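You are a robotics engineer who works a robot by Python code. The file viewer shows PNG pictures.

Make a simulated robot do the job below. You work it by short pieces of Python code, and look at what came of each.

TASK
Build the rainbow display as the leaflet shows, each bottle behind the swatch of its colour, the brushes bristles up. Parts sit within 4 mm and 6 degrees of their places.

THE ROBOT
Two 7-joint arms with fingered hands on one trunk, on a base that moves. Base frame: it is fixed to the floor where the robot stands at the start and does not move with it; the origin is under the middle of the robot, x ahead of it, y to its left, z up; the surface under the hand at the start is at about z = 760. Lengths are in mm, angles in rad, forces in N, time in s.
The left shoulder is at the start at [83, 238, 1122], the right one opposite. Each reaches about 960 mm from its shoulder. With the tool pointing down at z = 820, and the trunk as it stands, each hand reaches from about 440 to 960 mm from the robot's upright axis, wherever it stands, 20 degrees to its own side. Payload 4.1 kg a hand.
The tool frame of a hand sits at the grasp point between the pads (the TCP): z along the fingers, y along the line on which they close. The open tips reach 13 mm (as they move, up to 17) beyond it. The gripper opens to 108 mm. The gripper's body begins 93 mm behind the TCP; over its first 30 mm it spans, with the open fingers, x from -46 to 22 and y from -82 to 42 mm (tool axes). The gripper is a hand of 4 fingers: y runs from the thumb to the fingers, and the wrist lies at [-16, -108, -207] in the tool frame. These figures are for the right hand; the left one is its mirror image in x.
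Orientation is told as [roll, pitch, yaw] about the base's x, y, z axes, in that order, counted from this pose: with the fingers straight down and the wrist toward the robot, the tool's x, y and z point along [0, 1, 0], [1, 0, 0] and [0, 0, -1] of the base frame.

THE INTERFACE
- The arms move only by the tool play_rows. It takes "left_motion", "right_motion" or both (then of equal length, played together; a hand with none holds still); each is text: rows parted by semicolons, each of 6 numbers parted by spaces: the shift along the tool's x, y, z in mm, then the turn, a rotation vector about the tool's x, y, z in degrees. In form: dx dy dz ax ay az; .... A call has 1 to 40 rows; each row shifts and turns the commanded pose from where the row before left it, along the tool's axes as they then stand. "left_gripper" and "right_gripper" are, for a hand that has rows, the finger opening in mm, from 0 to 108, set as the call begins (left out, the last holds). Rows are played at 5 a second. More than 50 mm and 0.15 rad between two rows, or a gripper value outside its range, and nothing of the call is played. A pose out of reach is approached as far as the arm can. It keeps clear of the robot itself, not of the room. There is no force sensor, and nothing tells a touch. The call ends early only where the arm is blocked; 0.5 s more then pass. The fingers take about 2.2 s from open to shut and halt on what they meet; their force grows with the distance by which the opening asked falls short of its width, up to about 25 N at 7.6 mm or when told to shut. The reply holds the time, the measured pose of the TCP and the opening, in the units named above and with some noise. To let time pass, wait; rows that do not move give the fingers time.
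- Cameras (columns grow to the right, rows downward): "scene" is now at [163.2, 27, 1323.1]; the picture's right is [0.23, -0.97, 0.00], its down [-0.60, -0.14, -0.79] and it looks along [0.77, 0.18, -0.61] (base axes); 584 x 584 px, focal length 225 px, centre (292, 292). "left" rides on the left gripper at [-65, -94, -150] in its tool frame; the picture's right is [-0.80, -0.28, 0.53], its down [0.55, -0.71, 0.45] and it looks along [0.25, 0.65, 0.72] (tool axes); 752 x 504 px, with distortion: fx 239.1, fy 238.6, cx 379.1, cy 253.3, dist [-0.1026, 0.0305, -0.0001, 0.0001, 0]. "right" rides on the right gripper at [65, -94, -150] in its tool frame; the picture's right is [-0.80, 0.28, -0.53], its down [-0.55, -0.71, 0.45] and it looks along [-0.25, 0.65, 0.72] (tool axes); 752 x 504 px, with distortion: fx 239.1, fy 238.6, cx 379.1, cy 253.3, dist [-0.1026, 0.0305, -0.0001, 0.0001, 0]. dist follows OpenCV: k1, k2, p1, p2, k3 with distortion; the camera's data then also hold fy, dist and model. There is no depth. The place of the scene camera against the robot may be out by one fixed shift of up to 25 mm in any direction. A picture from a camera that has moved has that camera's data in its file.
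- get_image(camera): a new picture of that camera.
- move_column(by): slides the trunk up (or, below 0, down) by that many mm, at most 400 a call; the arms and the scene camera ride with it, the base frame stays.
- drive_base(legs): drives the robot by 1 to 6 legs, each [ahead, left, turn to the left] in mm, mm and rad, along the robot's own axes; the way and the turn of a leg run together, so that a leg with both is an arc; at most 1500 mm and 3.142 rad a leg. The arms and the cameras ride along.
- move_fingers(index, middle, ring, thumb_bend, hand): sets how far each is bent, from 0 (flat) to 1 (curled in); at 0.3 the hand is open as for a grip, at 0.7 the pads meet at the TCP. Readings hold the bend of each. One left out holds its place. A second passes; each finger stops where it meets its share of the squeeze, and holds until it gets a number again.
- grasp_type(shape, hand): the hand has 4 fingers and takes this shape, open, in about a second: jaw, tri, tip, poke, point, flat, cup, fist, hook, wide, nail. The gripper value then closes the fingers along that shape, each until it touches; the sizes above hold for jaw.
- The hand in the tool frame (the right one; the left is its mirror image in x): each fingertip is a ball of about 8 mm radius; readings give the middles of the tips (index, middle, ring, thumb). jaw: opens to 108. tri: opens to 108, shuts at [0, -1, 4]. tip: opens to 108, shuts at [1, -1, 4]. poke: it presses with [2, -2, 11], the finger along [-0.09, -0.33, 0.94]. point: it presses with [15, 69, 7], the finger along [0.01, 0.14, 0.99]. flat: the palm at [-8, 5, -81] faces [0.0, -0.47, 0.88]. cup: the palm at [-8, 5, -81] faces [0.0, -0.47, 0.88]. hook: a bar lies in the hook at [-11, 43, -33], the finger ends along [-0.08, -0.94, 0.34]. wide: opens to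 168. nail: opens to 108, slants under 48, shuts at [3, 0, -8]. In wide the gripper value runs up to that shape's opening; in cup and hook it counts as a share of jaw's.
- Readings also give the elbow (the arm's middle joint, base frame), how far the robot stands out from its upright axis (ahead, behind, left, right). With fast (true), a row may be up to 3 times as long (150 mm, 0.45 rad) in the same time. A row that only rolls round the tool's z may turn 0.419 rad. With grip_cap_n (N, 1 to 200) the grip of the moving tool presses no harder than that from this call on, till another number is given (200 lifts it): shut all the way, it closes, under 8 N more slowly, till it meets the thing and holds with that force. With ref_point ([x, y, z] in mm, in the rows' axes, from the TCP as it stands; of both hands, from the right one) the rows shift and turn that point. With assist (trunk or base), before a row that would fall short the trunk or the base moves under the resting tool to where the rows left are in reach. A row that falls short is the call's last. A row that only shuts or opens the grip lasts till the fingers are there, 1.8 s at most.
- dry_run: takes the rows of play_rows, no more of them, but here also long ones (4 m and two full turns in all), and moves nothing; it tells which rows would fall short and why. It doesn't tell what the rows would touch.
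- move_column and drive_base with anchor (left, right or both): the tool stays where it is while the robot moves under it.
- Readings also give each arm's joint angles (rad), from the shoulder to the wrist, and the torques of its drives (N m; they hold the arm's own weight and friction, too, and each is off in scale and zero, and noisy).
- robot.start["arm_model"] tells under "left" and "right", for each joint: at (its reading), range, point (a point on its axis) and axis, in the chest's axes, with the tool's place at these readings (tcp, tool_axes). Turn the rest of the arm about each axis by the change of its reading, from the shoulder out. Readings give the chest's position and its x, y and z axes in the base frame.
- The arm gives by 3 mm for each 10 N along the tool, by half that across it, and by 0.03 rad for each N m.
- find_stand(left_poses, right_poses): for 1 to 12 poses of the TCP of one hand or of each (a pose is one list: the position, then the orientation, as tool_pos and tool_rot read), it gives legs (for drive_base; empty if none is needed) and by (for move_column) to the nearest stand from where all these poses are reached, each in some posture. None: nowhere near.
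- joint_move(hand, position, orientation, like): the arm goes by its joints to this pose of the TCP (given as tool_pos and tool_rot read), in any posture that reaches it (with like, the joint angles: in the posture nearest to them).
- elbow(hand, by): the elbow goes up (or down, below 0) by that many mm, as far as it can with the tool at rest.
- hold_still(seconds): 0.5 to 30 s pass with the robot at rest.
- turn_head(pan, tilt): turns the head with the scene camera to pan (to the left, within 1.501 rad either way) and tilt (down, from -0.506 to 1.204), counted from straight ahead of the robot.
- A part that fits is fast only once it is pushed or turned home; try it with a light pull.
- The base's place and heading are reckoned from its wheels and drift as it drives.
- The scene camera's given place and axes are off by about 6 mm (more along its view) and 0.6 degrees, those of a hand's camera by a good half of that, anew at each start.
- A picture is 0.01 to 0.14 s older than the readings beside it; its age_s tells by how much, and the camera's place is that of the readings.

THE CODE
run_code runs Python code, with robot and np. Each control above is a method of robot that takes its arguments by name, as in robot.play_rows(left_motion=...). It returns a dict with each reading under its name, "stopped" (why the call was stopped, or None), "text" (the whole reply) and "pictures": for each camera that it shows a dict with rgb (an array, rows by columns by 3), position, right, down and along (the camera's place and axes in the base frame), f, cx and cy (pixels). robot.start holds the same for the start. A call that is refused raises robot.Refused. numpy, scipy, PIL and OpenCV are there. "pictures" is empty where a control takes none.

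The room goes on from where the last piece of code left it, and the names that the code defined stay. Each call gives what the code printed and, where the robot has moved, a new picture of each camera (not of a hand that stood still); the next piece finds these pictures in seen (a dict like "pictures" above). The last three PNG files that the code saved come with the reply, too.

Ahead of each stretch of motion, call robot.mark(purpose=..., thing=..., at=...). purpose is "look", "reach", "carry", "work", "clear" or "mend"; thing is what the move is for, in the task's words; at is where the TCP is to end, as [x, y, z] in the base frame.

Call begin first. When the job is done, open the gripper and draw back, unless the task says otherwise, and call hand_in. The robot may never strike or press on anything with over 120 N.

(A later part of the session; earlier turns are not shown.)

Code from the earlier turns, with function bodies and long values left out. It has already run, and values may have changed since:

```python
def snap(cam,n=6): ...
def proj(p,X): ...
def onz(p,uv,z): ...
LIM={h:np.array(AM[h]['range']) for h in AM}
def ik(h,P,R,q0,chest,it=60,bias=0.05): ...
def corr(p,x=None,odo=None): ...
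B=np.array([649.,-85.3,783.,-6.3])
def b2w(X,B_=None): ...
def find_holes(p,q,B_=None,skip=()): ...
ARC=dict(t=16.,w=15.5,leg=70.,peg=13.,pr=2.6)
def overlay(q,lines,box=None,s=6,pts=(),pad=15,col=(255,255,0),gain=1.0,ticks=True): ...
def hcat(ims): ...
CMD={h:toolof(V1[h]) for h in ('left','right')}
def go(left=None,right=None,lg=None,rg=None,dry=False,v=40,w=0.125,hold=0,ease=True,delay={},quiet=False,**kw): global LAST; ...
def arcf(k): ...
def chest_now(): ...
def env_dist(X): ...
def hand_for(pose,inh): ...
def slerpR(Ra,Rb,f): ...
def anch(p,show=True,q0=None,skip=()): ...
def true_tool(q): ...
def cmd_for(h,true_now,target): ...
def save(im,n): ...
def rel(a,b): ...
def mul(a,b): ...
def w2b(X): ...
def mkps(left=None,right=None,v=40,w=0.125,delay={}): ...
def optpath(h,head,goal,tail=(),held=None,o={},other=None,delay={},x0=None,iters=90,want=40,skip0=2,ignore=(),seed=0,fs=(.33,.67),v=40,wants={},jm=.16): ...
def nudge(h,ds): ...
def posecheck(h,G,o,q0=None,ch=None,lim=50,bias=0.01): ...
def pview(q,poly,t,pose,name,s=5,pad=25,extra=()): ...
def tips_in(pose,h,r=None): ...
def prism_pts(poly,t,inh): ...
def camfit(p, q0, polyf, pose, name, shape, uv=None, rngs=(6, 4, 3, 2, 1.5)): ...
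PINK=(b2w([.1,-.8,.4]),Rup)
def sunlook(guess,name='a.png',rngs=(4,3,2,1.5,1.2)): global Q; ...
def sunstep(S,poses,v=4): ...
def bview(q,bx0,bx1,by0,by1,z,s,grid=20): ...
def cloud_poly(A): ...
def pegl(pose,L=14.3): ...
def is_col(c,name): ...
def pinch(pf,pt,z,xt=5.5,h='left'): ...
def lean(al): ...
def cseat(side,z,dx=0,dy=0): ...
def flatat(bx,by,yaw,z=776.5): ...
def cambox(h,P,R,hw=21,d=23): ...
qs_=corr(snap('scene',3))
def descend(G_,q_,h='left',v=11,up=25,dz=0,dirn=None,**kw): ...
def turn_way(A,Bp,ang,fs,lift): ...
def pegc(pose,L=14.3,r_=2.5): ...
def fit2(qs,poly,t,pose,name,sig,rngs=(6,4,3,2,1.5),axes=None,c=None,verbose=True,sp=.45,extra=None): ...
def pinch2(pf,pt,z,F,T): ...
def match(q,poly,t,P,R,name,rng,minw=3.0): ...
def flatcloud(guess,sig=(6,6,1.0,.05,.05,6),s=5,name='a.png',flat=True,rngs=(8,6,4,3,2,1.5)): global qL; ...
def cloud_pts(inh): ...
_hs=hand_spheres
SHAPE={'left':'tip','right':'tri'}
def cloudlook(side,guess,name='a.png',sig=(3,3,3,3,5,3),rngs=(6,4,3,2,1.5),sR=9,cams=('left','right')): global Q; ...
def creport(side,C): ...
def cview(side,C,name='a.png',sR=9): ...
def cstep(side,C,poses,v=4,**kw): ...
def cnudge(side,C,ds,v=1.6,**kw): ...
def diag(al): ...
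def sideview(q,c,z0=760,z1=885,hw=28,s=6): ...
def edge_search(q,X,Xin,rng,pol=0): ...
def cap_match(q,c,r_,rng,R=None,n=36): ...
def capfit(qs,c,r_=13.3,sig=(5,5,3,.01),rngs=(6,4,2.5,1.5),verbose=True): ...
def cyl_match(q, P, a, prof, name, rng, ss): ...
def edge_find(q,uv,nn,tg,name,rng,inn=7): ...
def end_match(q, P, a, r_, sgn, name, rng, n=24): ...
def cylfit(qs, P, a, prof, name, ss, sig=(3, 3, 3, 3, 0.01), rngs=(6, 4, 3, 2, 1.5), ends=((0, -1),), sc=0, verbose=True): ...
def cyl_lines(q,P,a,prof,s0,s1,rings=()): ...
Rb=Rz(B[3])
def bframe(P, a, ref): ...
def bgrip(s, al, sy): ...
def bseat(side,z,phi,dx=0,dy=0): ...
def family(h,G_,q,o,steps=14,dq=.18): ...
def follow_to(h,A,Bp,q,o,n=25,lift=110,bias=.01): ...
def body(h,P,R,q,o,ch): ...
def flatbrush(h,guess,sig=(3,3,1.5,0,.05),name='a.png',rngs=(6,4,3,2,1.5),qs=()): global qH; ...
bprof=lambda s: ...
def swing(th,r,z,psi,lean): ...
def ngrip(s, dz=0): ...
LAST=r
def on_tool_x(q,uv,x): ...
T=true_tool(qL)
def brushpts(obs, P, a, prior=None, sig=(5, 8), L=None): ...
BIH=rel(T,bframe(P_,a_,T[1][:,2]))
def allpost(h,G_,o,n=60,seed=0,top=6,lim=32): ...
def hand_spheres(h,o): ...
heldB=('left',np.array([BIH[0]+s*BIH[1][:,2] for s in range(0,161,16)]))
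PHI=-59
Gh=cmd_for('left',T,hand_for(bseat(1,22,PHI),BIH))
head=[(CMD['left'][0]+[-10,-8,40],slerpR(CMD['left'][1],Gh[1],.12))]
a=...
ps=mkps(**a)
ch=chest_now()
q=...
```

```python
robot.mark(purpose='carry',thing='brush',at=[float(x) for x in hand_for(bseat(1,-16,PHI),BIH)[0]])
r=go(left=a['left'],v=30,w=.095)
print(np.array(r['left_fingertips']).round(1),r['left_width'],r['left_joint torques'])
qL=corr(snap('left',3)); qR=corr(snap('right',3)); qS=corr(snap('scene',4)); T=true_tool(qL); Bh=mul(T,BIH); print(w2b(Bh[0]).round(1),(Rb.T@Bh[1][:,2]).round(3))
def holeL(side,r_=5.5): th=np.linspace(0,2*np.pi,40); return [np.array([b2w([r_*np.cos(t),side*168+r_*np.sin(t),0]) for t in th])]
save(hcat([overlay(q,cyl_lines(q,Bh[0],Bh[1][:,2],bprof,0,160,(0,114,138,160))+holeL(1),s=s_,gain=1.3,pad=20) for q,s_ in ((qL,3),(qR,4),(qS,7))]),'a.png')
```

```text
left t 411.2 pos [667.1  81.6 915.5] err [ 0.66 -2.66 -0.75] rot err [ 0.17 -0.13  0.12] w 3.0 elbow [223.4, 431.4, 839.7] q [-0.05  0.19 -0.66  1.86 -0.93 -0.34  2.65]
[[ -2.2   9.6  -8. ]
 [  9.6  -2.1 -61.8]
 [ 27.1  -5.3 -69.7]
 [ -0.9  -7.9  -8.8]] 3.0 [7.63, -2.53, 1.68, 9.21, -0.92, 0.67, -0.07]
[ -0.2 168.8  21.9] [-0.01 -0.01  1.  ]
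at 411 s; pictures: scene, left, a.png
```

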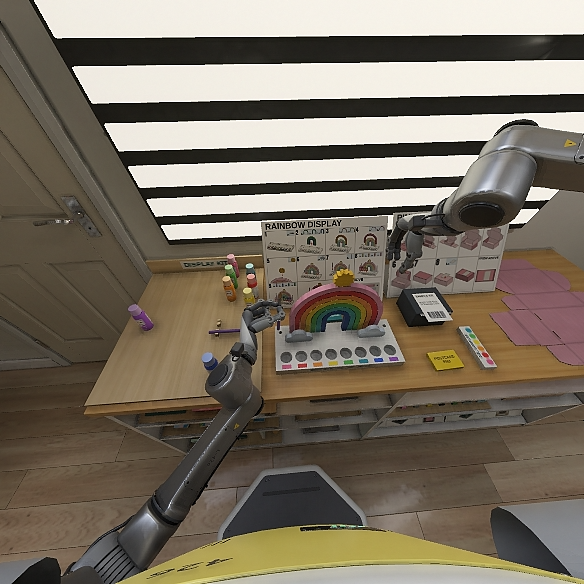

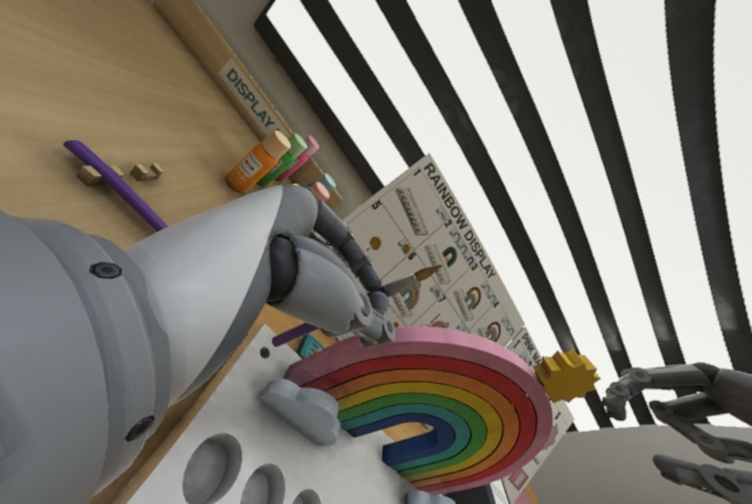

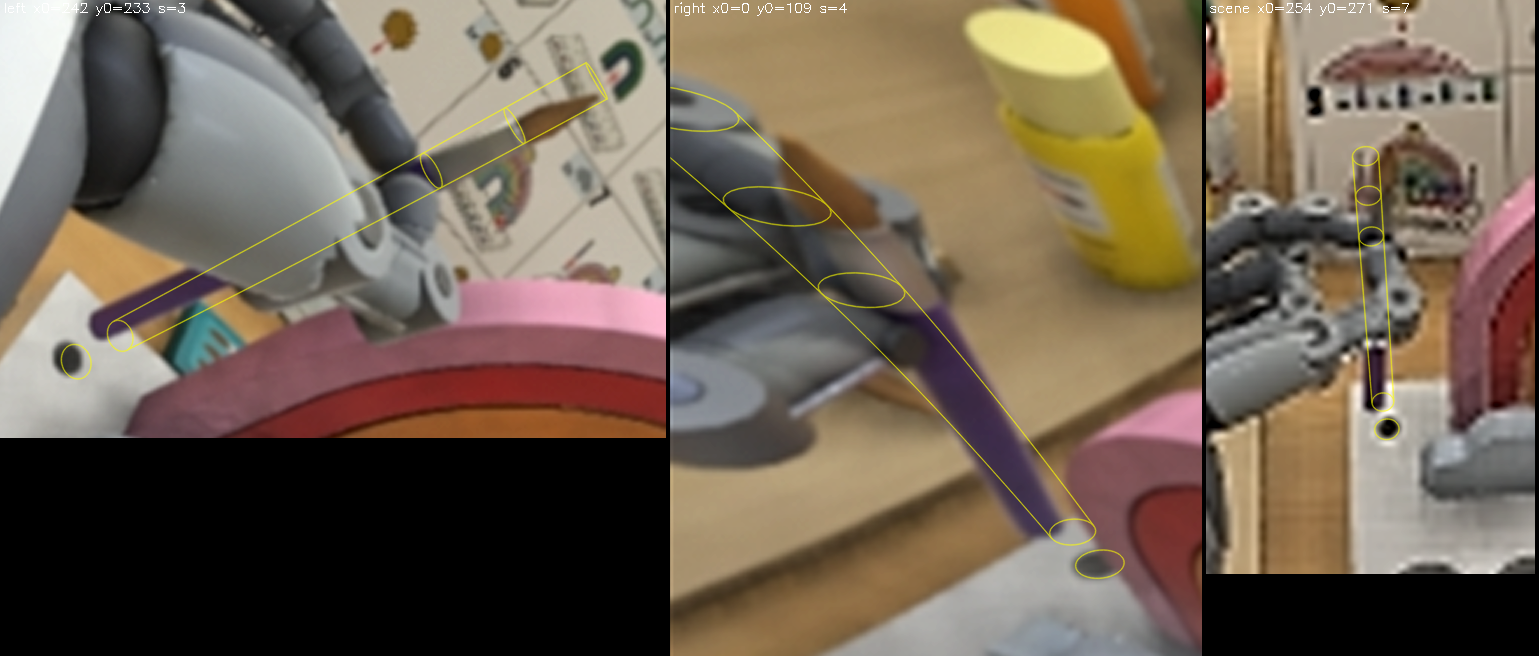

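```python
pL=snap('left',4); pR=snap('right',4)
save(hcat([overlay(corr(pL),holeL(1),box=(245,320,315,375),s=12,gain=1.3),overlay(corr(pR),holeL(1),box=(10,130,130,270),s=7,gain=1.4)]),'a.png')
save(overlay(corr(pL),holeL(1),box=(370,240,460,310),s=12,gain=1.3),'b.png')
```

```text
at 411 s; pictures: a.png, b.png
```

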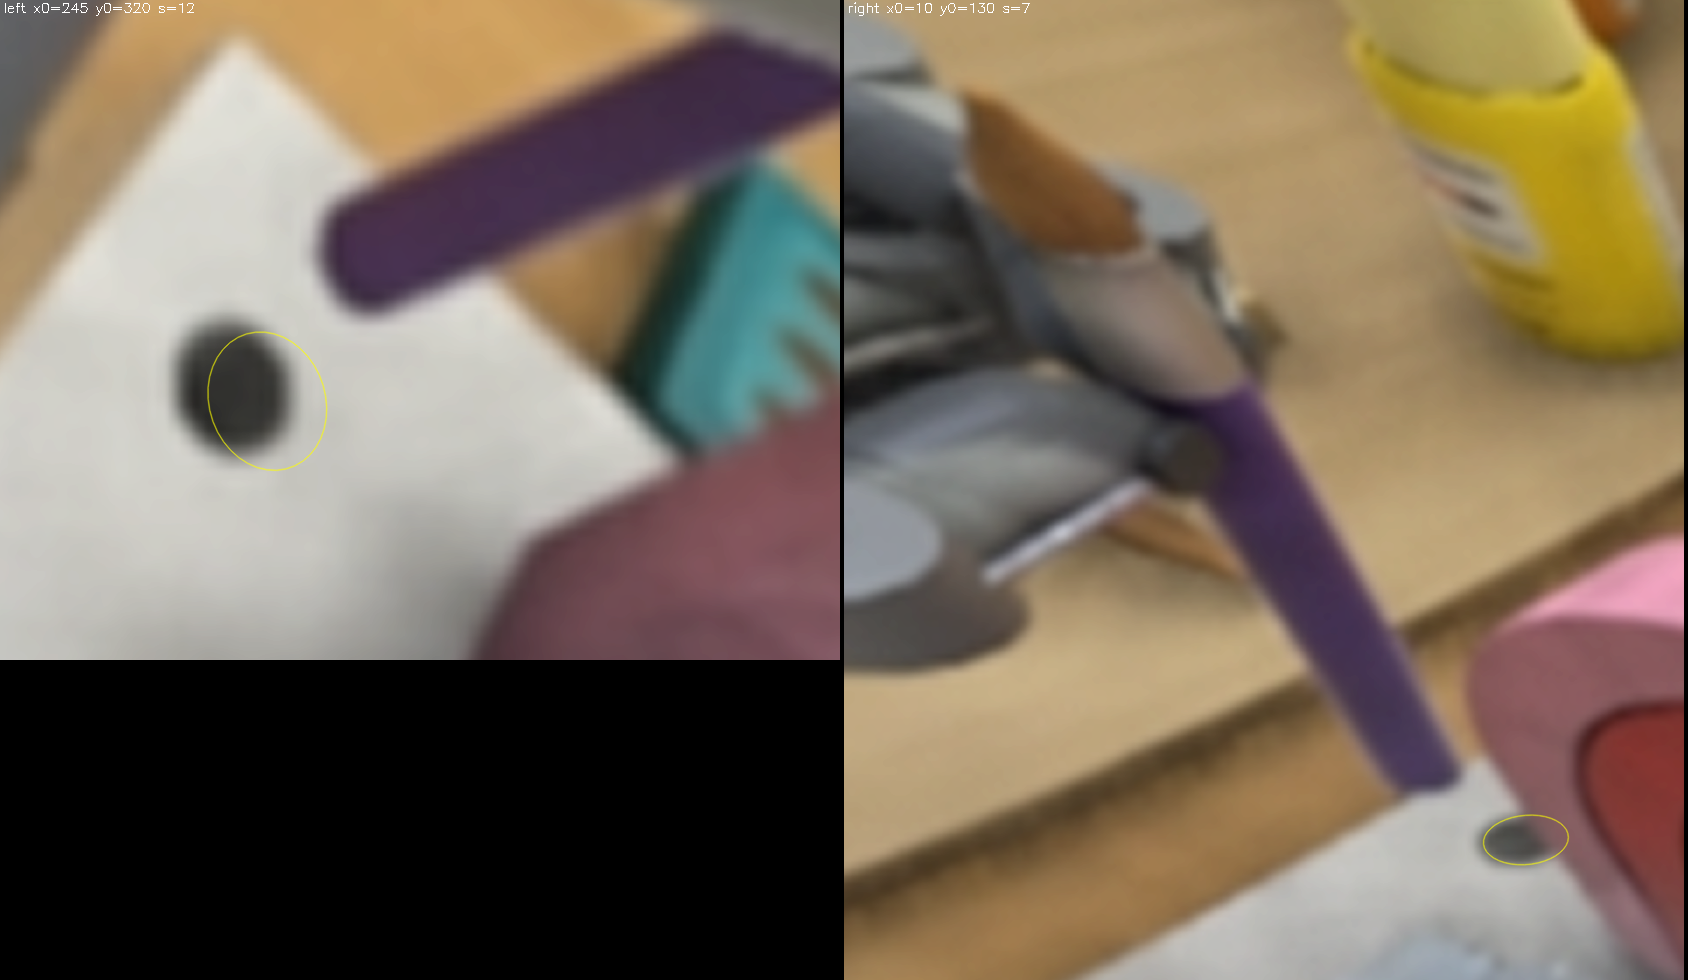

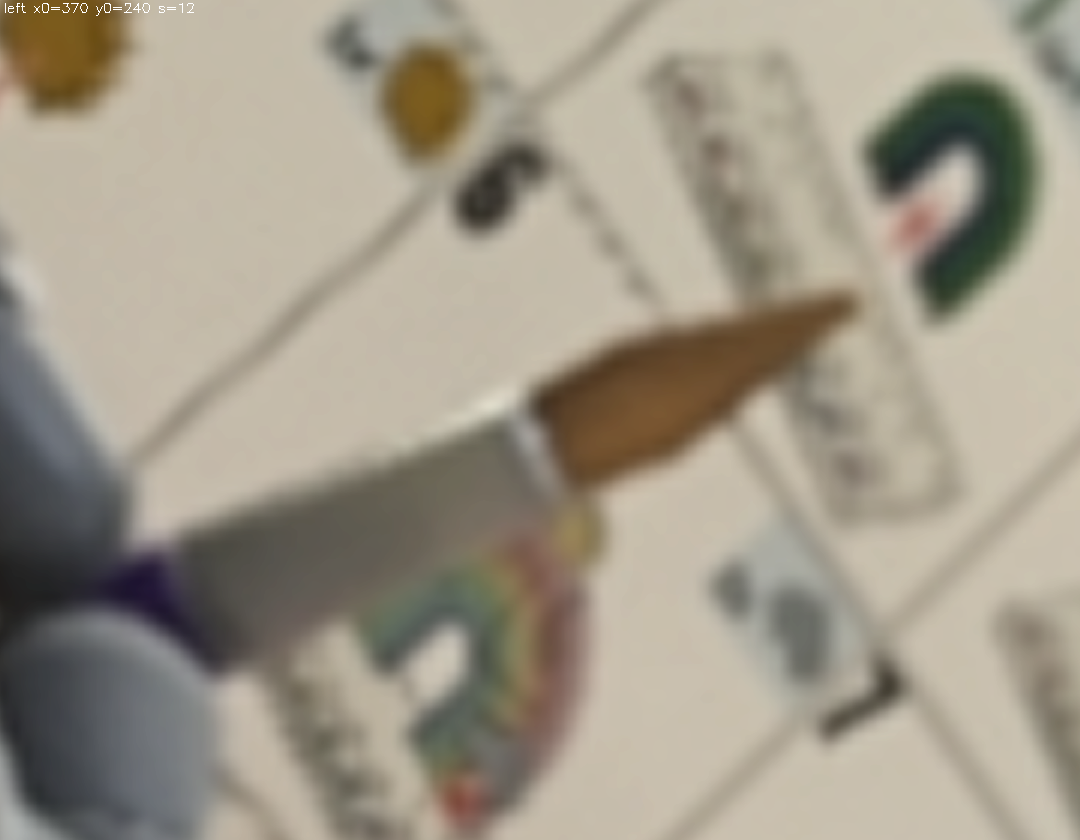

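```python
def anch2(p):
    q=anch(p); return camfit(p,None,arcf(6),PINK,'pink',ARC,find_holes(p,q))
qL=anch2(pL); qR=anch2(pR); print(list(find_holes(pL,qL)),list(find_holes(pR,qR)))
T=true_tool(qL); Bh=mul(T,BIH)
P_,a_=brushpts([(qL,0,(275.7,341.5),.7),(qL,160.5,(441.5,265),.7),(qL,139,(415.7,277.3),1.),(qR,160.5,(27.6,143.3),1.),(qR,0,(92.9,240.3),1.)],Bh[0],Bh[1][:,2],sig=(5,10))
print(w2b(P_).round(1),(Rb.T@a_).round(3),((P_+107*a_-T[0])@T[1]).round(1))
P_,a_=cylfit([qL,qR],P_,a_,bprof,'brush',np.arange(4,100,2.),sig=(2.,.7,3,0,.3),rngs=(3,2,1.5),sc=50)
print(w2b(P_).round(1),(Rb.T@a_).round(3),((P_+107*a_-T[0])@T[1]).round(1))
save(hcat([overlay(q,cyl_lines(q,P_,a_,bprof,0,160,(0,114,138,160))+holeL(1),s=s_,gain=1.3,pad=12) for q,s_ in ((qL,4),(qR,6))]),'a.png')
print('hole from left cam',w2b(onz(qL,(245+233/12,320+385/12),B[2])).round(1))
```

```text
left only 1 holes
  anchored on pink 186 pts + 1 holes, shift [ 0.36 -2.63  2.98] [-3.65 -3.87 -1.39]
right 14 holes rms 0.05 shift [ 0.41  0.14 -0.37] [0.47 1.44 0.41]
  anchored on pink 178 pts + 14 holes, shift [ 1.67 -4.2  -1.23] [-1.74 -6.84  7.56]
['brL'] ['brR', 'b1', 'b2', 's2', 'b3', 's3', 'b4', 's4', 'b5', 's5', 'b6', 's6', 'b7', 's7']
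  res [[-0.6, -0.2], [0.6, -0.1], [-0.3, 0.1], [-0.0, -0.3], [0.8, 1.1]] sd [0.3 0.3 0.4] [0.2 0.3]
[ -1.7 172.9  22.6] [ 0.04 -0.09  0.99] [-0.5  1.8 -1.6]
  brush n [30, 84] med 0.19 d [ 0.  -0.1  0.7] [-0.1 -0.4] dr -0.20 sd [0.07 0.29 0.28] [0.39 0.11]
[ -2.  173.2  23.4] [ 0.04 -0.1   0.99] [-1.2  2.  -1.2]
hole from left cam [  0.1 167.7   0. ]
at 411 s; pictures: a.png
```

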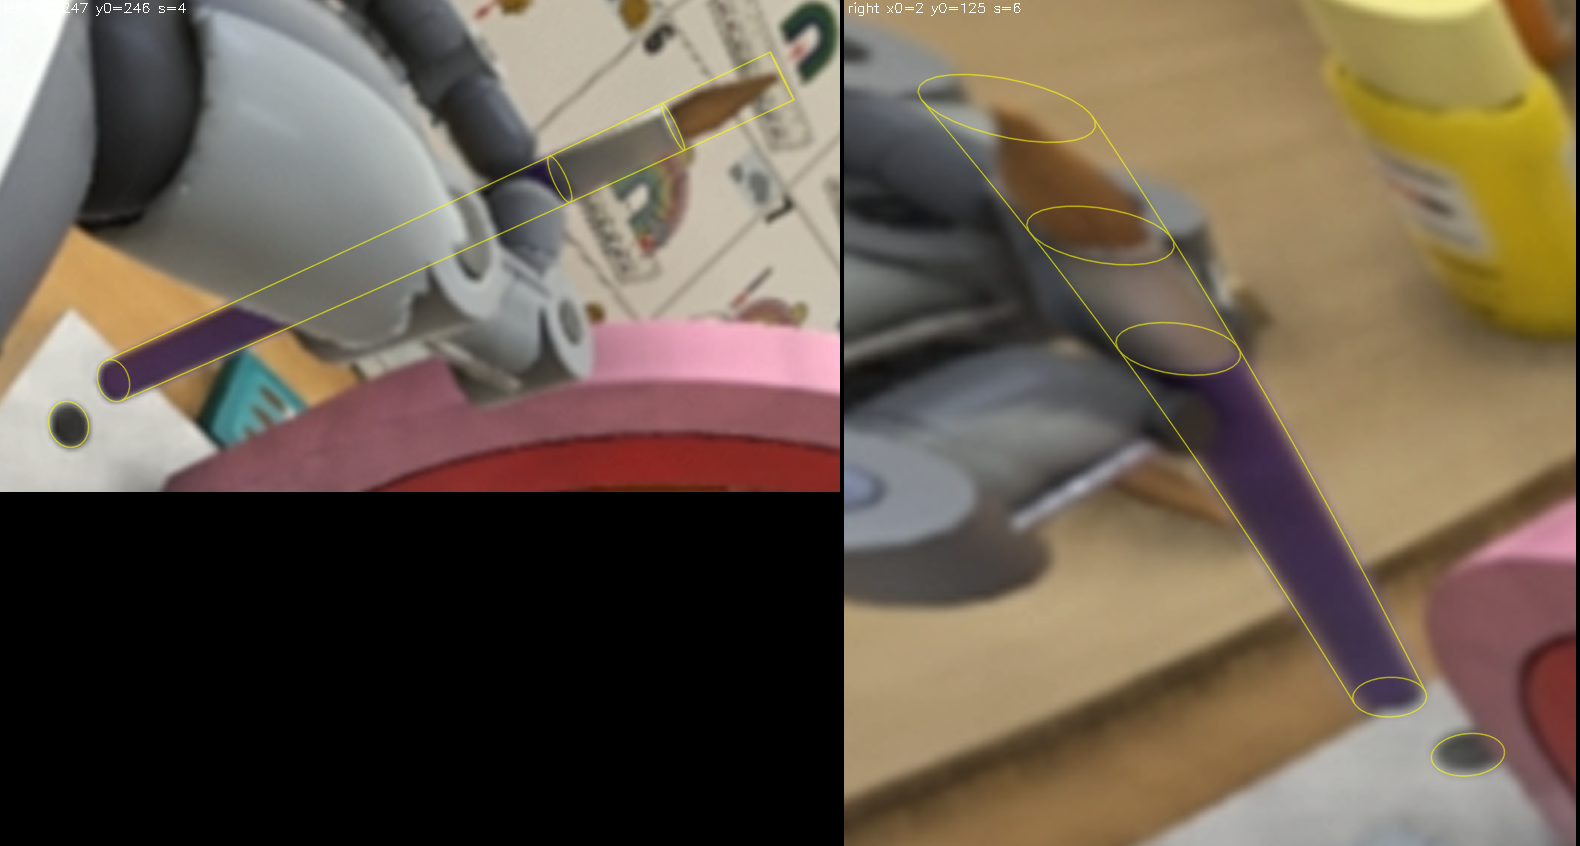

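```python
BIH=rel(T,bframe(P_,a_,T[1][:,2]))
def bseat2(side,z,phi,tilt,dx=0,dy=0):
    f=Rb@[np.cos(np.radians(phi)),np.sin(np.radians(phi)),0]; a=np.cos(np.radians(tilt))*np.array([0,0,1.])+np.sin(np.radians(tilt))*f
    return bframe(b2w([dx,side*168+dy,0])+z*a,a,f)
q0=np.array(LAST['left_joint angles'])
for tilt in (0,2,3):
  for z in (3,-12):
    Gs=hand_for(bseat2(1,z,PHI,tilt),BIH); print(tilt,z,w2b(Gs[0]).round(1)); posecheck('left',cmd_for('left',T,Gs),8,lim=40)
```

```text
0 3 [ -1.1 165.8 109.1]
  q [-0.18 -0.04 -0.43  1.73 -1.08  0.03  2.68] ep 0.0 elbow [173. 354. 837.] {'blue': (31, 26), 'table': (22, 27), 'rainbow': (30, 15)}
0 -12 [ -1.1 165.8  94.1]
  q [-0.2  -0.1  -0.36  1.68 -1.12  0.13  2.66] ep 0.0 elbow [164. 331. 840.] {'blue': (29, 26), 'table': (8, 27), 'rainbow': (27, 15)}
2 3 [  0.8 162.6 109. ]
  q [-0.15  0.03 -0.49  1.75 -1.06 -0.06  2.69] ep 0.0 elbow [186. 375. 836.] {'blue': (34, 26), 'table': (28, 27), 'rainbow': (27, 15)}
2 -12 [  0.6 163.   94. ]
  q [-0.17 -0.04 -0.43  1.7  -1.09  0.03  2.67] ep 0.0 elbow [174. 354. 837.] {'blue': (30, 26), 'table': (14, 27), 'rainbow': (24, 15)}
3 3 [  1.8 160.9 108.9]
  q [-0.13  0.06 -0.52  1.76 -1.03 -0.11  2.69] ep 0.0 elbow [193. 386. 835.] {'blue': (35, 22), 'table': (32, 27), 'rainbow': (25, 15)}
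3 -12 [  1.4 161.6  93.9]
  q [-0.16 -0.   -0.46  1.71 -1.08 -0.02  2.68] ep 0.0 elbow [180. 365. 836.] {'blue': (31, 26), 'table': (17, 27), 'rainbow': (23, 15)}
at 411 s; pictures: none, as the robot has not moved
```

```python
TILT=3
Gs=hand_for(bseat2(1,4,PHI,TILT),BIH)
r=go(left=[cmd_for('left',T,Gs)],v=8,w=.03)
print(np.array(r['left_fingertips']).round(1),r['left_width'],r['left_joint torques'])
def brushmeas(h,side,BIH,cams=('left','right'),ss=np.arange(4,100,2.),name='a.png',sc=(6,6)):
    global qs_,T
    ps_={c:snap(c,4) for c in cams}; qs_={c:anch2(ps_[c]) for c in cams}; T=true_tool(qs_[h]); Bh=mul(T,BIH)
    P_,a_=cylfit(list(qs_.values()),Bh[0],Bh[1][:,2],lambda s:4.55+0*s,'brush',ss,sig=(3.,1.,4,0,.2),rngs=(6,4,3,2,1.5),sc=50,ends=((0,-1),))
    print('butt',w2b(P_).round(1),'axis',(Rb.T@a_).round(3),'in hand',((P_+107*a_-T[0])@T[1]).round(1))
    save(hcat([overlay(q,cyl_lines(q,P_,a_,lambda s:4.55+0*s,0,160,(0,114,138,160))+holeL(side),s=s_,gain=1.3,pad=12) for q,s_ in zip(qs_.values(),sc)]),name)
    return P_,a_
P_,a_=brushmeas('left',1,BIH,sc=(5,6))
```

```text
left t 413.4 pos [667.9  82.1 895.9] err [ 1.32 -2.27 -1.53] rot err [0.33 0.13 0.22] w 3.1 elbow [191.8, 386.4, 836.0] q [-0.13  0.05 -0.53  1.77 -1.03 -0.12  2.67]
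[[ -2.2   9.6  -8. ]
 [  9.6  -2.1 -61.8]
 [ 27.1  -5.3 -69.7]
 [ -0.9  -7.9  -8.8]] 3.1 [7.25, -3.64, 0.29, 10.28, -0.63, 0.67, -0.03]
left only 0 holes
  anchored on pink 178 pts + 0 holes, shift [ 2.33 -1.45  0.86] [-2.33  1.22 -2.75]
right 14 holes rms 0.05 shift [ 0.4   0.2  -0.47] [0.37 1.46 0.28]
  anchored on pink 178 pts + 14 holes, shift [ 1.49 -4.26 -1.37] [-1.87 -6.55  8.22]
  brush n [29, 82] med 0.18 d [ 2.  -1.7  2.2] [-1.  -1.4] dr -0.18 sd [0.06 0.29 0.27] [0.43 0.12]
butt [ -0.2 170.4   5.2] axis [ 0.04 -0.07  1.  ] in hand [-3.4  2.  -1.9]
at 413 s; pictures: scene, left, a.png
```

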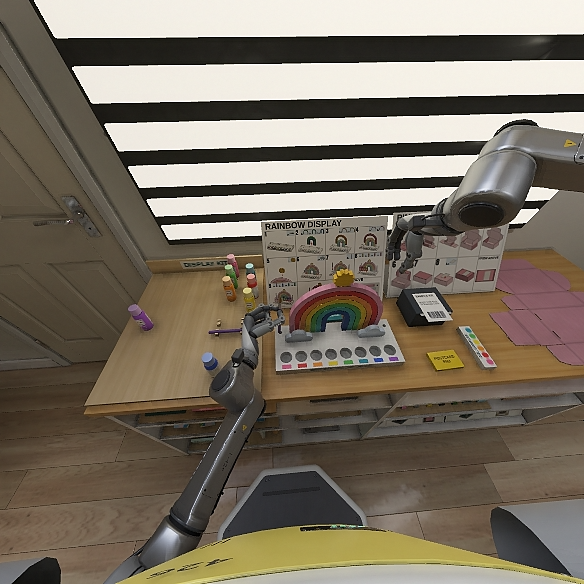

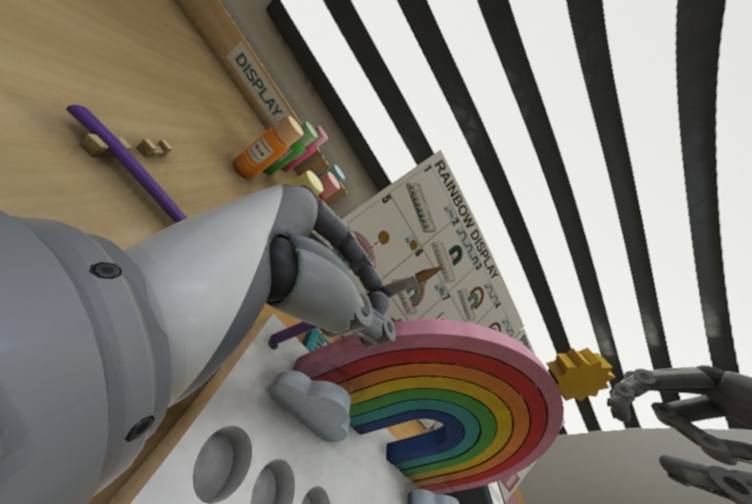

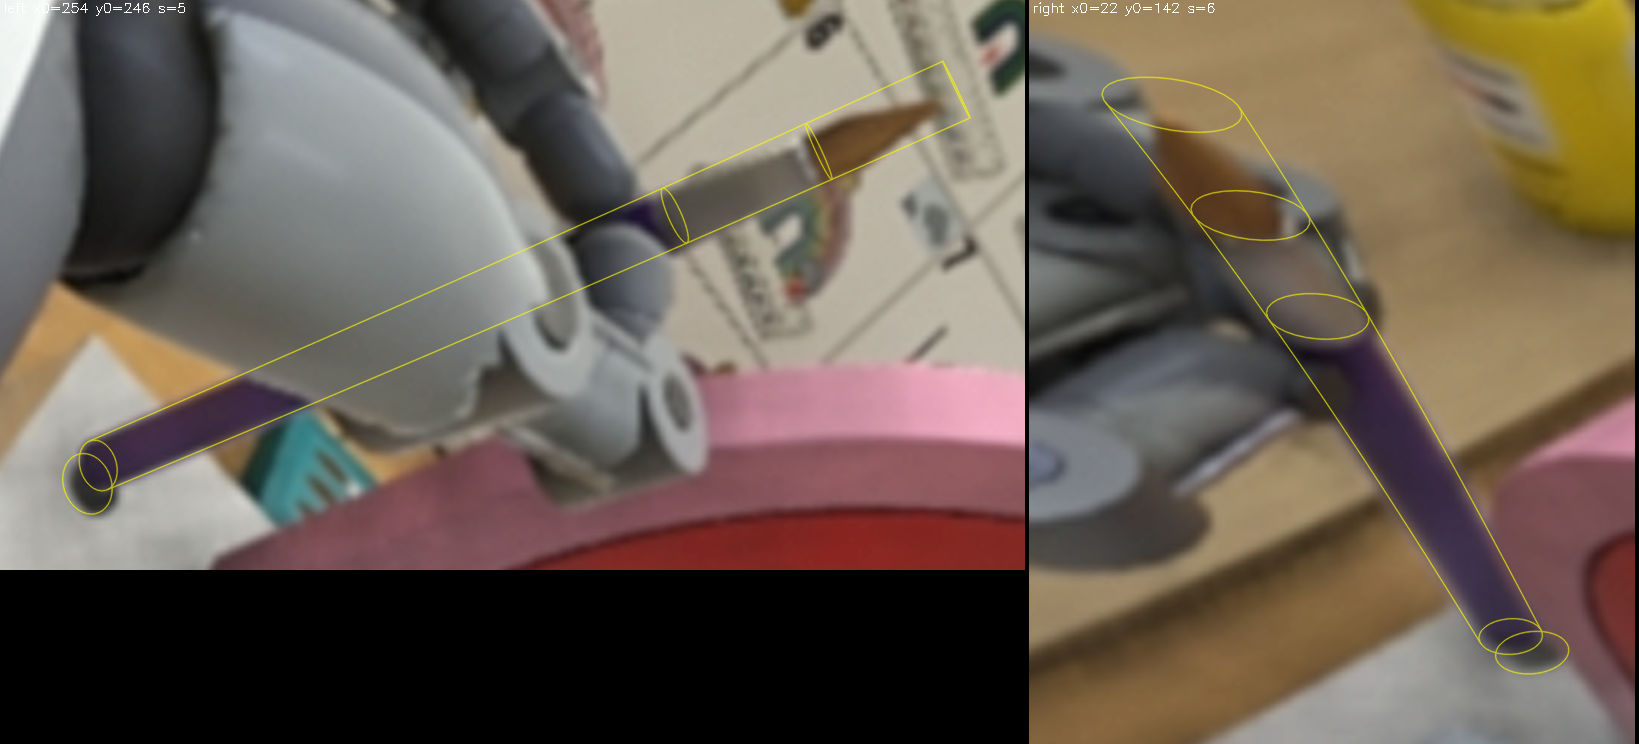

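```python
def zoomhole(side,P_,a_,hw=16,s=22,name='a.png',qq=None):
    ims=[]
    for q in (qs_.values() if qq is None else qq):
        c=proj(q,b2w([0,side*168,3])).round().astype(int); box=(c[0]-hw,c[1]-hw,c[0]+hw,c[1]+hw)
        ims.append(overlay(q,cyl_lines(q,P_,a_,lambda s:4.55+0*s,0,40,(0,))+holeL(side),box=box,s=s,gain=1.6))
    save(hcat(ims),name)
zoomhole(1,P_,a_)
for q in qs_.values():
    H=b2w([0,168,0]); print(q['cam'],proj(q,H).round(2),proj(q,P_).round(2),[ (proj(q,H+Rb@e)-proj(q,H)).round(2).tolist() for e in np.eye(3)])
```

```text
left [271.47 342.61] [273.59 338.95] [[0.5, -0.8], [-0.75, -0.75], [0.77, -0.37]]
right [105.88 250.67] [102.29 247.99] [[0.78, -0.51], [-0.79, -0.4], [-0.27, -0.34]]
at 413 s; pictures: a.png
```

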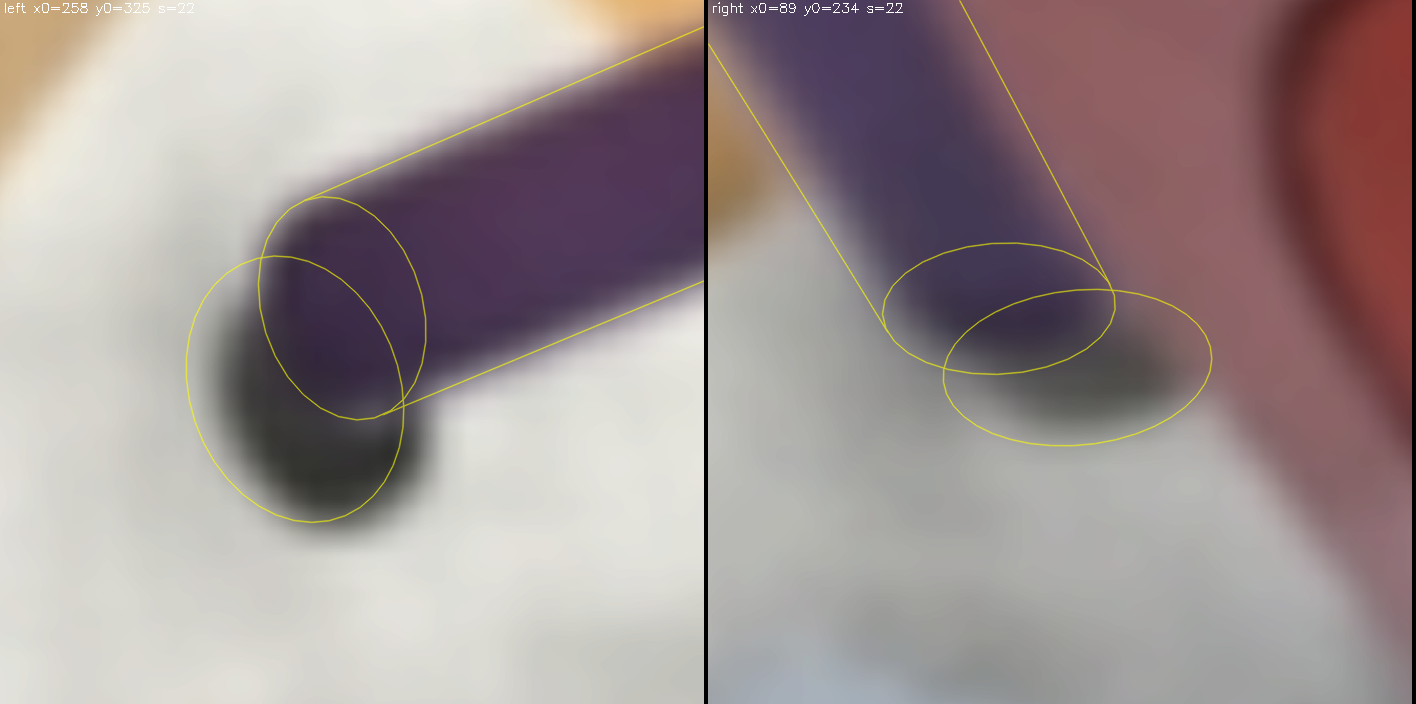

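```python
BIH=rel(T,bframe(P_,a_,T[1][:,2]))
r=go(left=nudge('left',[(-.2,-2.9,-2.2)]),v=3)
print(np.array(r['left_fingertips']).round(1),r['left_width'],r['left_joint torques'])
P_,a_=brushmeas('left',1,BIH,sc=(5,6),name='b.png'); zoomhole(1,P_,a_)
```

```text
left t 414.5 pos [667.4  80.2 895.7] err [ 1.35 -1.31  0.47] rot err [0.33 0.13 0.22] w 3.1 elbow [189.9, 380.2, 832.9] q [-0.14  0.04 -0.53  1.76 -1.03 -0.12  2.66]
[[ -2.2   9.6  -8. ]
 [  9.6  -2.1 -61.8]
 [ 27.1  -5.3 -69.7]
 [ -0.9  -7.9  -8.8]] 3.1 [6.45, -4.0, -0.27, 9.93, -0.64, 0.57, -0.03]
left only 0 holes
  anchored on pink 175 pts + 0 holes, shift [-0.15 -1.23  1.36] [-1.85 -0.88  0.96]
right 14 holes rms 0.05 shift [ 0.47  0.19 -0.47] [0.37 1.32 0.33]
  anchored on pink 179 pts + 14 holes, shift [ 1.36 -3.98 -1.21] [-1.48 -5.96  7.91]
  brush n [31, 88] med 0.25 d [0.1 0.1 0.1] [-0.3  0. ] dr -0.19 sd [0.07 0.26 0.34] [0.41 0.13]
butt [ -0.5 168.8   4.5] axis [ 0.04 -0.07  1.  ] in hand [-3.5  1.6 -1.7]
at 415 s; pictures: scene, b.png, a.png
```

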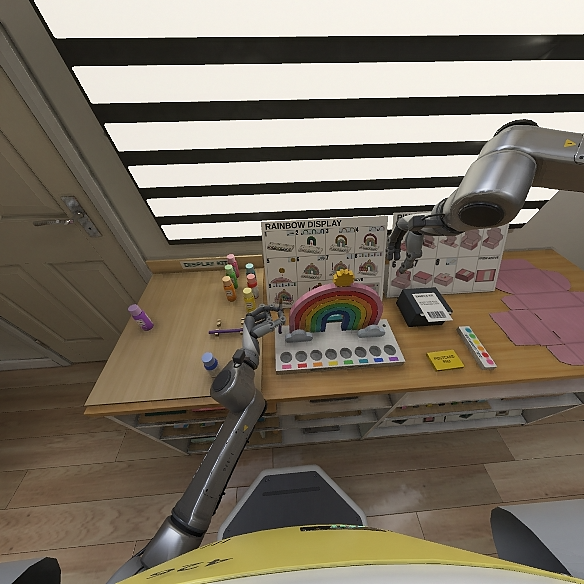

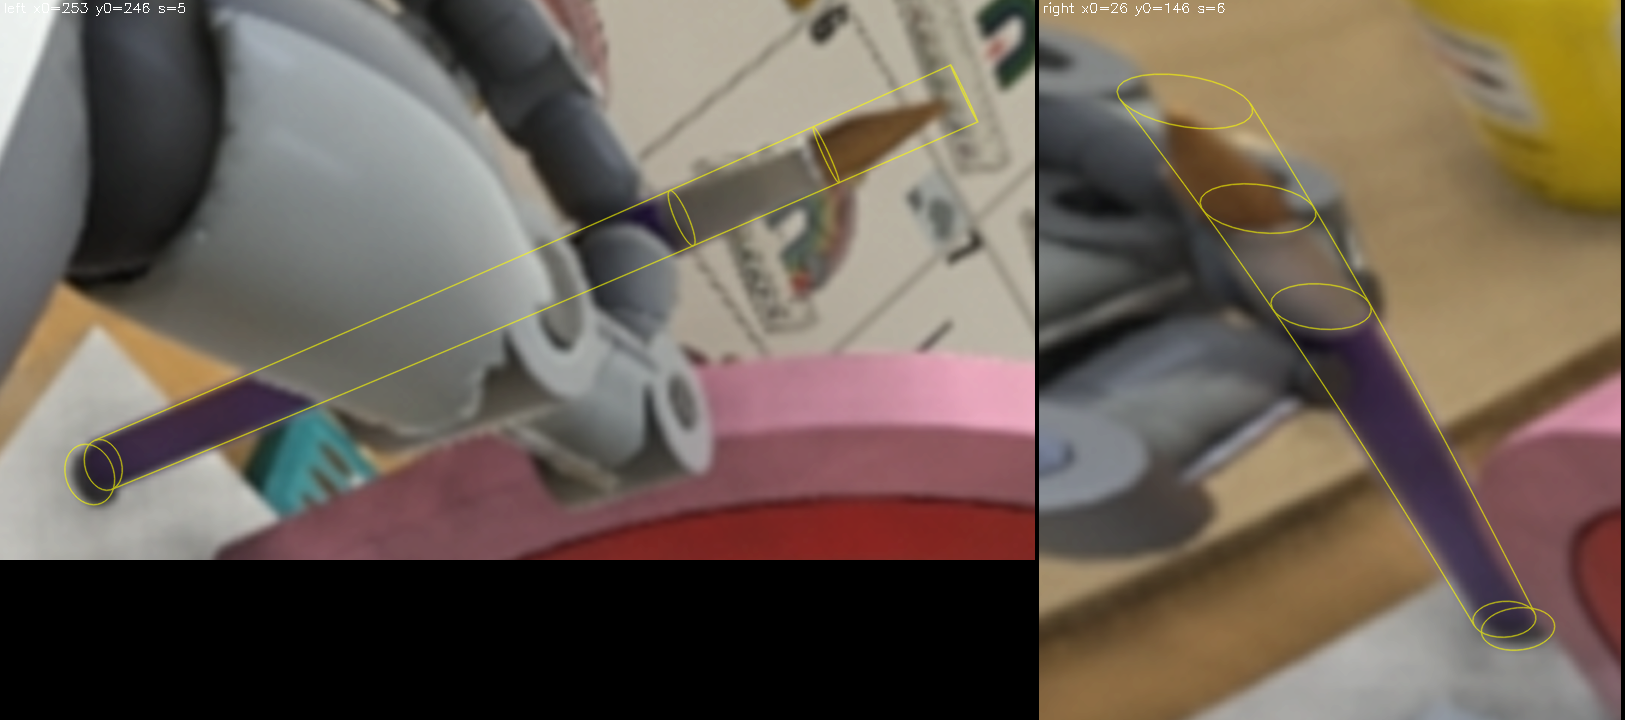

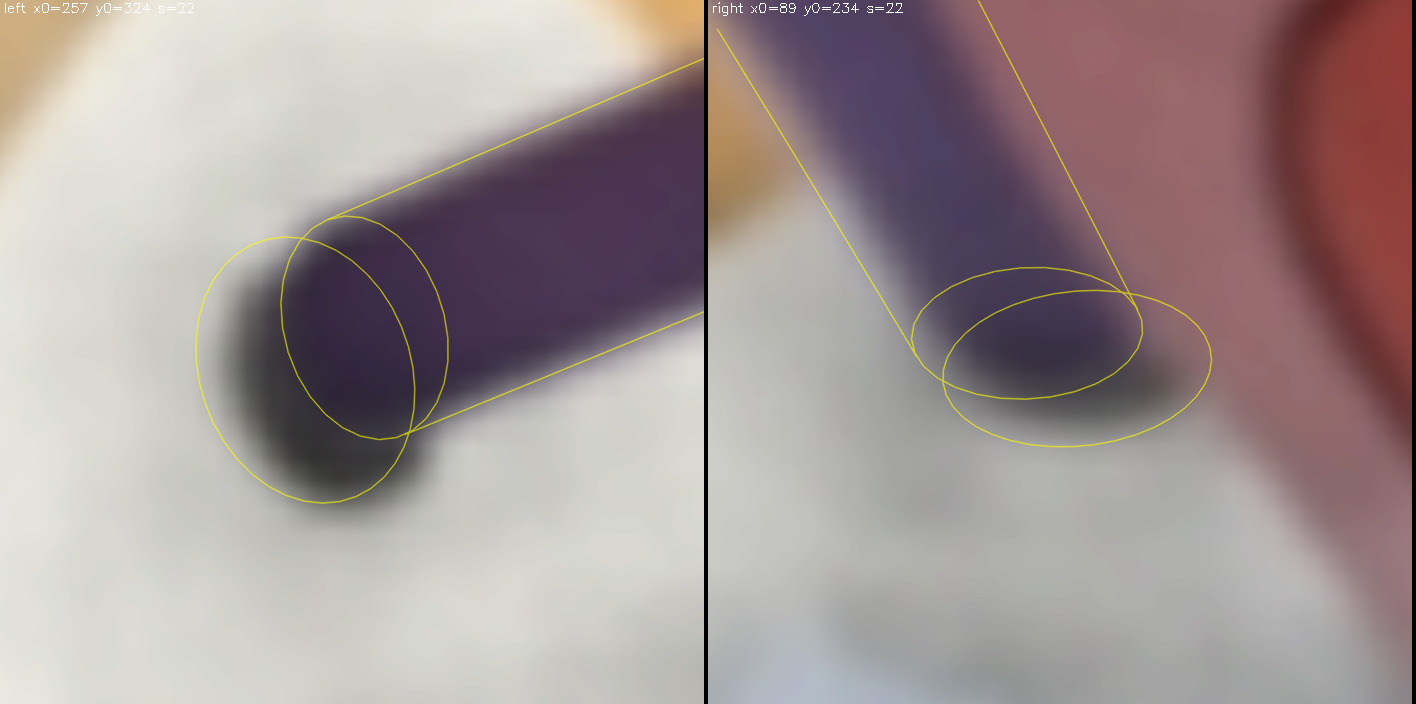

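```python
BIH=rel(T,bframe(P_,a_,T[1][:,2]))
r=go(left=nudge('left',[(0,-1.4,-3.0)]),v=3)
print(np.array(r['left_fingertips']).round(1),r['left_width'],r['left_joint torques'])
P_,a_=brushmeas('left',1,BIH,sc=(5,6),name='b.png'); zoomhole(1,P_,a_)
```

```text
left t 415.6 pos [666.3  78.6 892.4] err [ 0.41 -1.52  0.17] rot err [0.17 0.06 0.29] w 3.1 elbow [187.0, 376.3, 836.4] q [-0.14  0.02 -0.52  1.75 -1.04 -0.1   2.66]
[[ -2.2   9.6  -8. ]
 [  9.6  -2.1 -61.8]
 [ 27.1  -5.3 -69.7]
 [ -0.9  -7.9  -8.8]] 3.1 [6.62, -3.79, -0.17, 9.75, -0.67, 0.71, -0.11]
left only 0 holes
  anchored on pink 175 pts + 0 holes, shift [ 1.39 -1.51  0.76] [-3.93  0.71 -0.9 ]
right 14 holes rms 0.06 shift [ 0.37  0.23 -0.45] [0.47 1.53 0.24]
  anchored on pink 178 pts + 14 holes, shift [ 1.47 -4.14 -1.31] [-1.78 -6.33  7.98]
  brush n [33, 68] med 0.14 d [ 0.1 -0.2 -1. ] [ 0.2 -0.2] dr -0.20 sd [0.07 0.27 0.26] [0.42 0.15]
butt [ -0.8 167.1   0.7] axis [ 0.04 -0.07  1.  ] in hand [-2.5  2.1 -2. ]
at 416 s; pictures: scene, b.png, a.png
```

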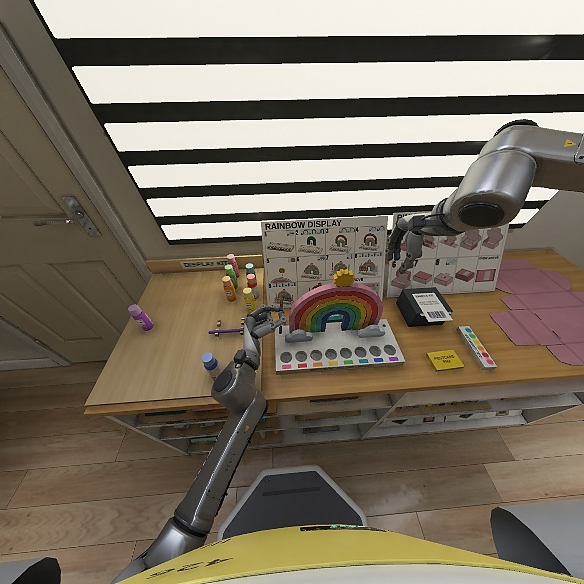

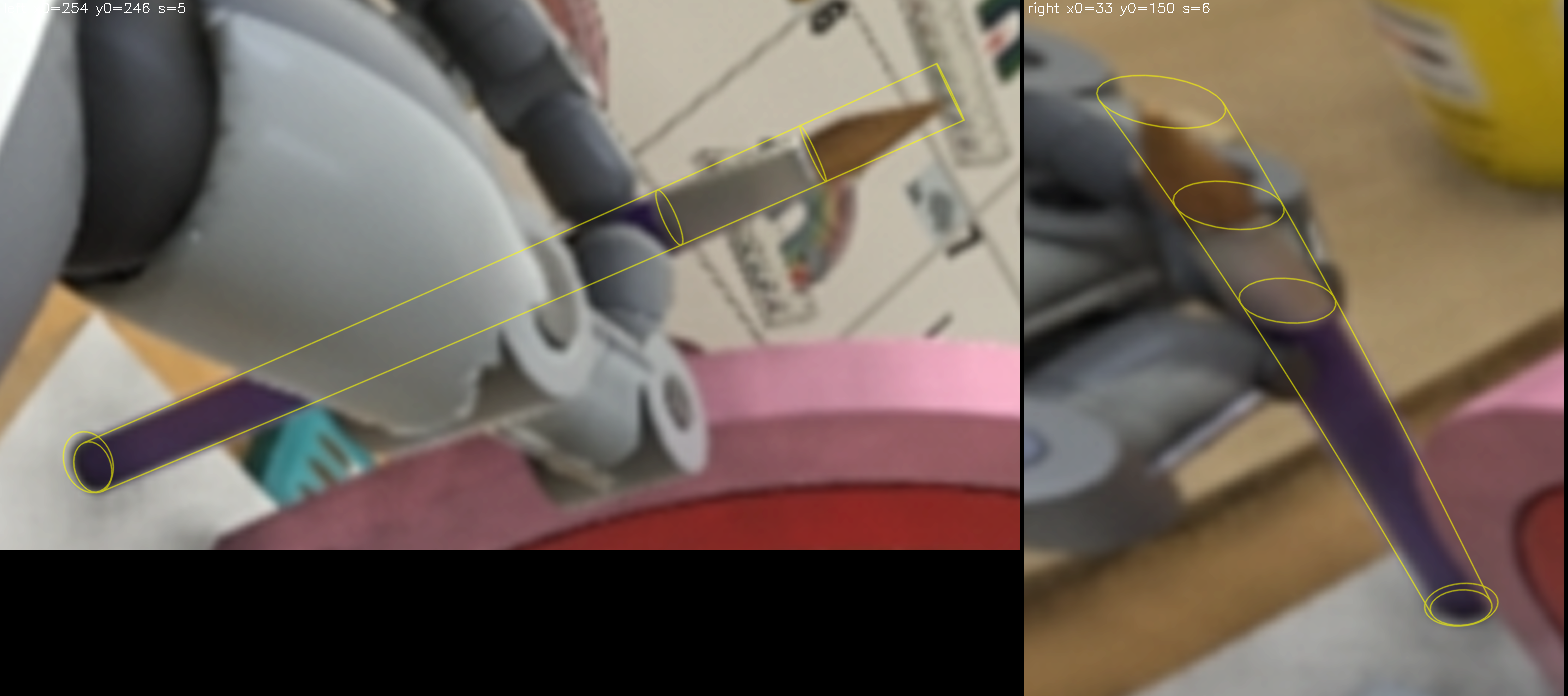

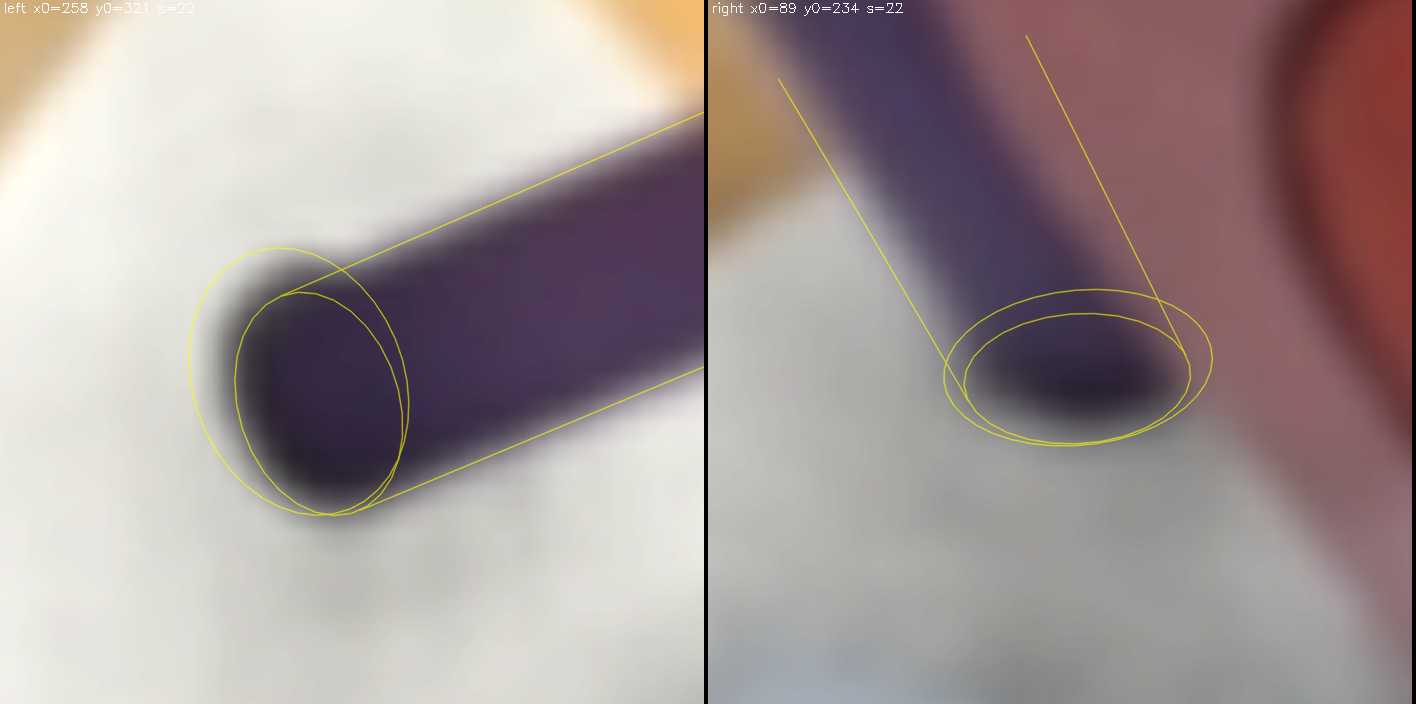

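```python
BIH=rel(T,bframe(P_,a_,T[1][:,2]))
robot.mark(purpose='carry',thing='brush',at=[float(x) for x in CMD['left'][0]+[0,0,-16]])
r=go(left=nudge('left',[(0.3,0.7,-2),(0.1,0.9,-6)]),v=2.5)
print(np.array(r['left_fingertips']).round(1),r['left_width'],r['left_joint torques'])
pL=snap('left',4); qL=anch2(pL); T=true_tool(qL); Bh=mul(T,BIH); print(w2b(Bh[0]).round(1))
qR=qs_['right'].copy(); qR['rgb']=snap('right',3)['rgb']
save(hcat([overlay(q,cyl_lines(q,Bh[0],Bh[1][:,2],lambda s:4.55+0*s,0,160,(0,114,138,160))+holeL(1),s=s_,gain=1.3,pad=12) for q,s_ in ((qL,5),(qR,6))]),'a.png')
```

```text
left t 417.1 pos [668.3  78.7 887.3] err [ 2.21 -2.3   1.07] rot err [0.17 0.06 0.29] w 2.3 elbow [183.5, 367.5, 834.6] q [-0.15  0.   -0.49  1.74 -1.04 -0.07  2.64]
[[ -2.2   9.6  -8. ]
 [  9.6  -2.1 -61.8]
 [ 27.1  -5.3 -69.7]
 [ -0.9  -7.9  -8.8]] 2.3 [6.85, -3.67, -0.5, 10.25, -0.61, 0.56, -0.05]
left only 0 holes
  anchored on pink 177 pts + 0 holes, shift [ 1.93 -0.07  2.66] [-3.78  1.99 -1.51]
[  0.4 168.1  -5.6]
at 417 s; pictures: scene, left, a.png
```

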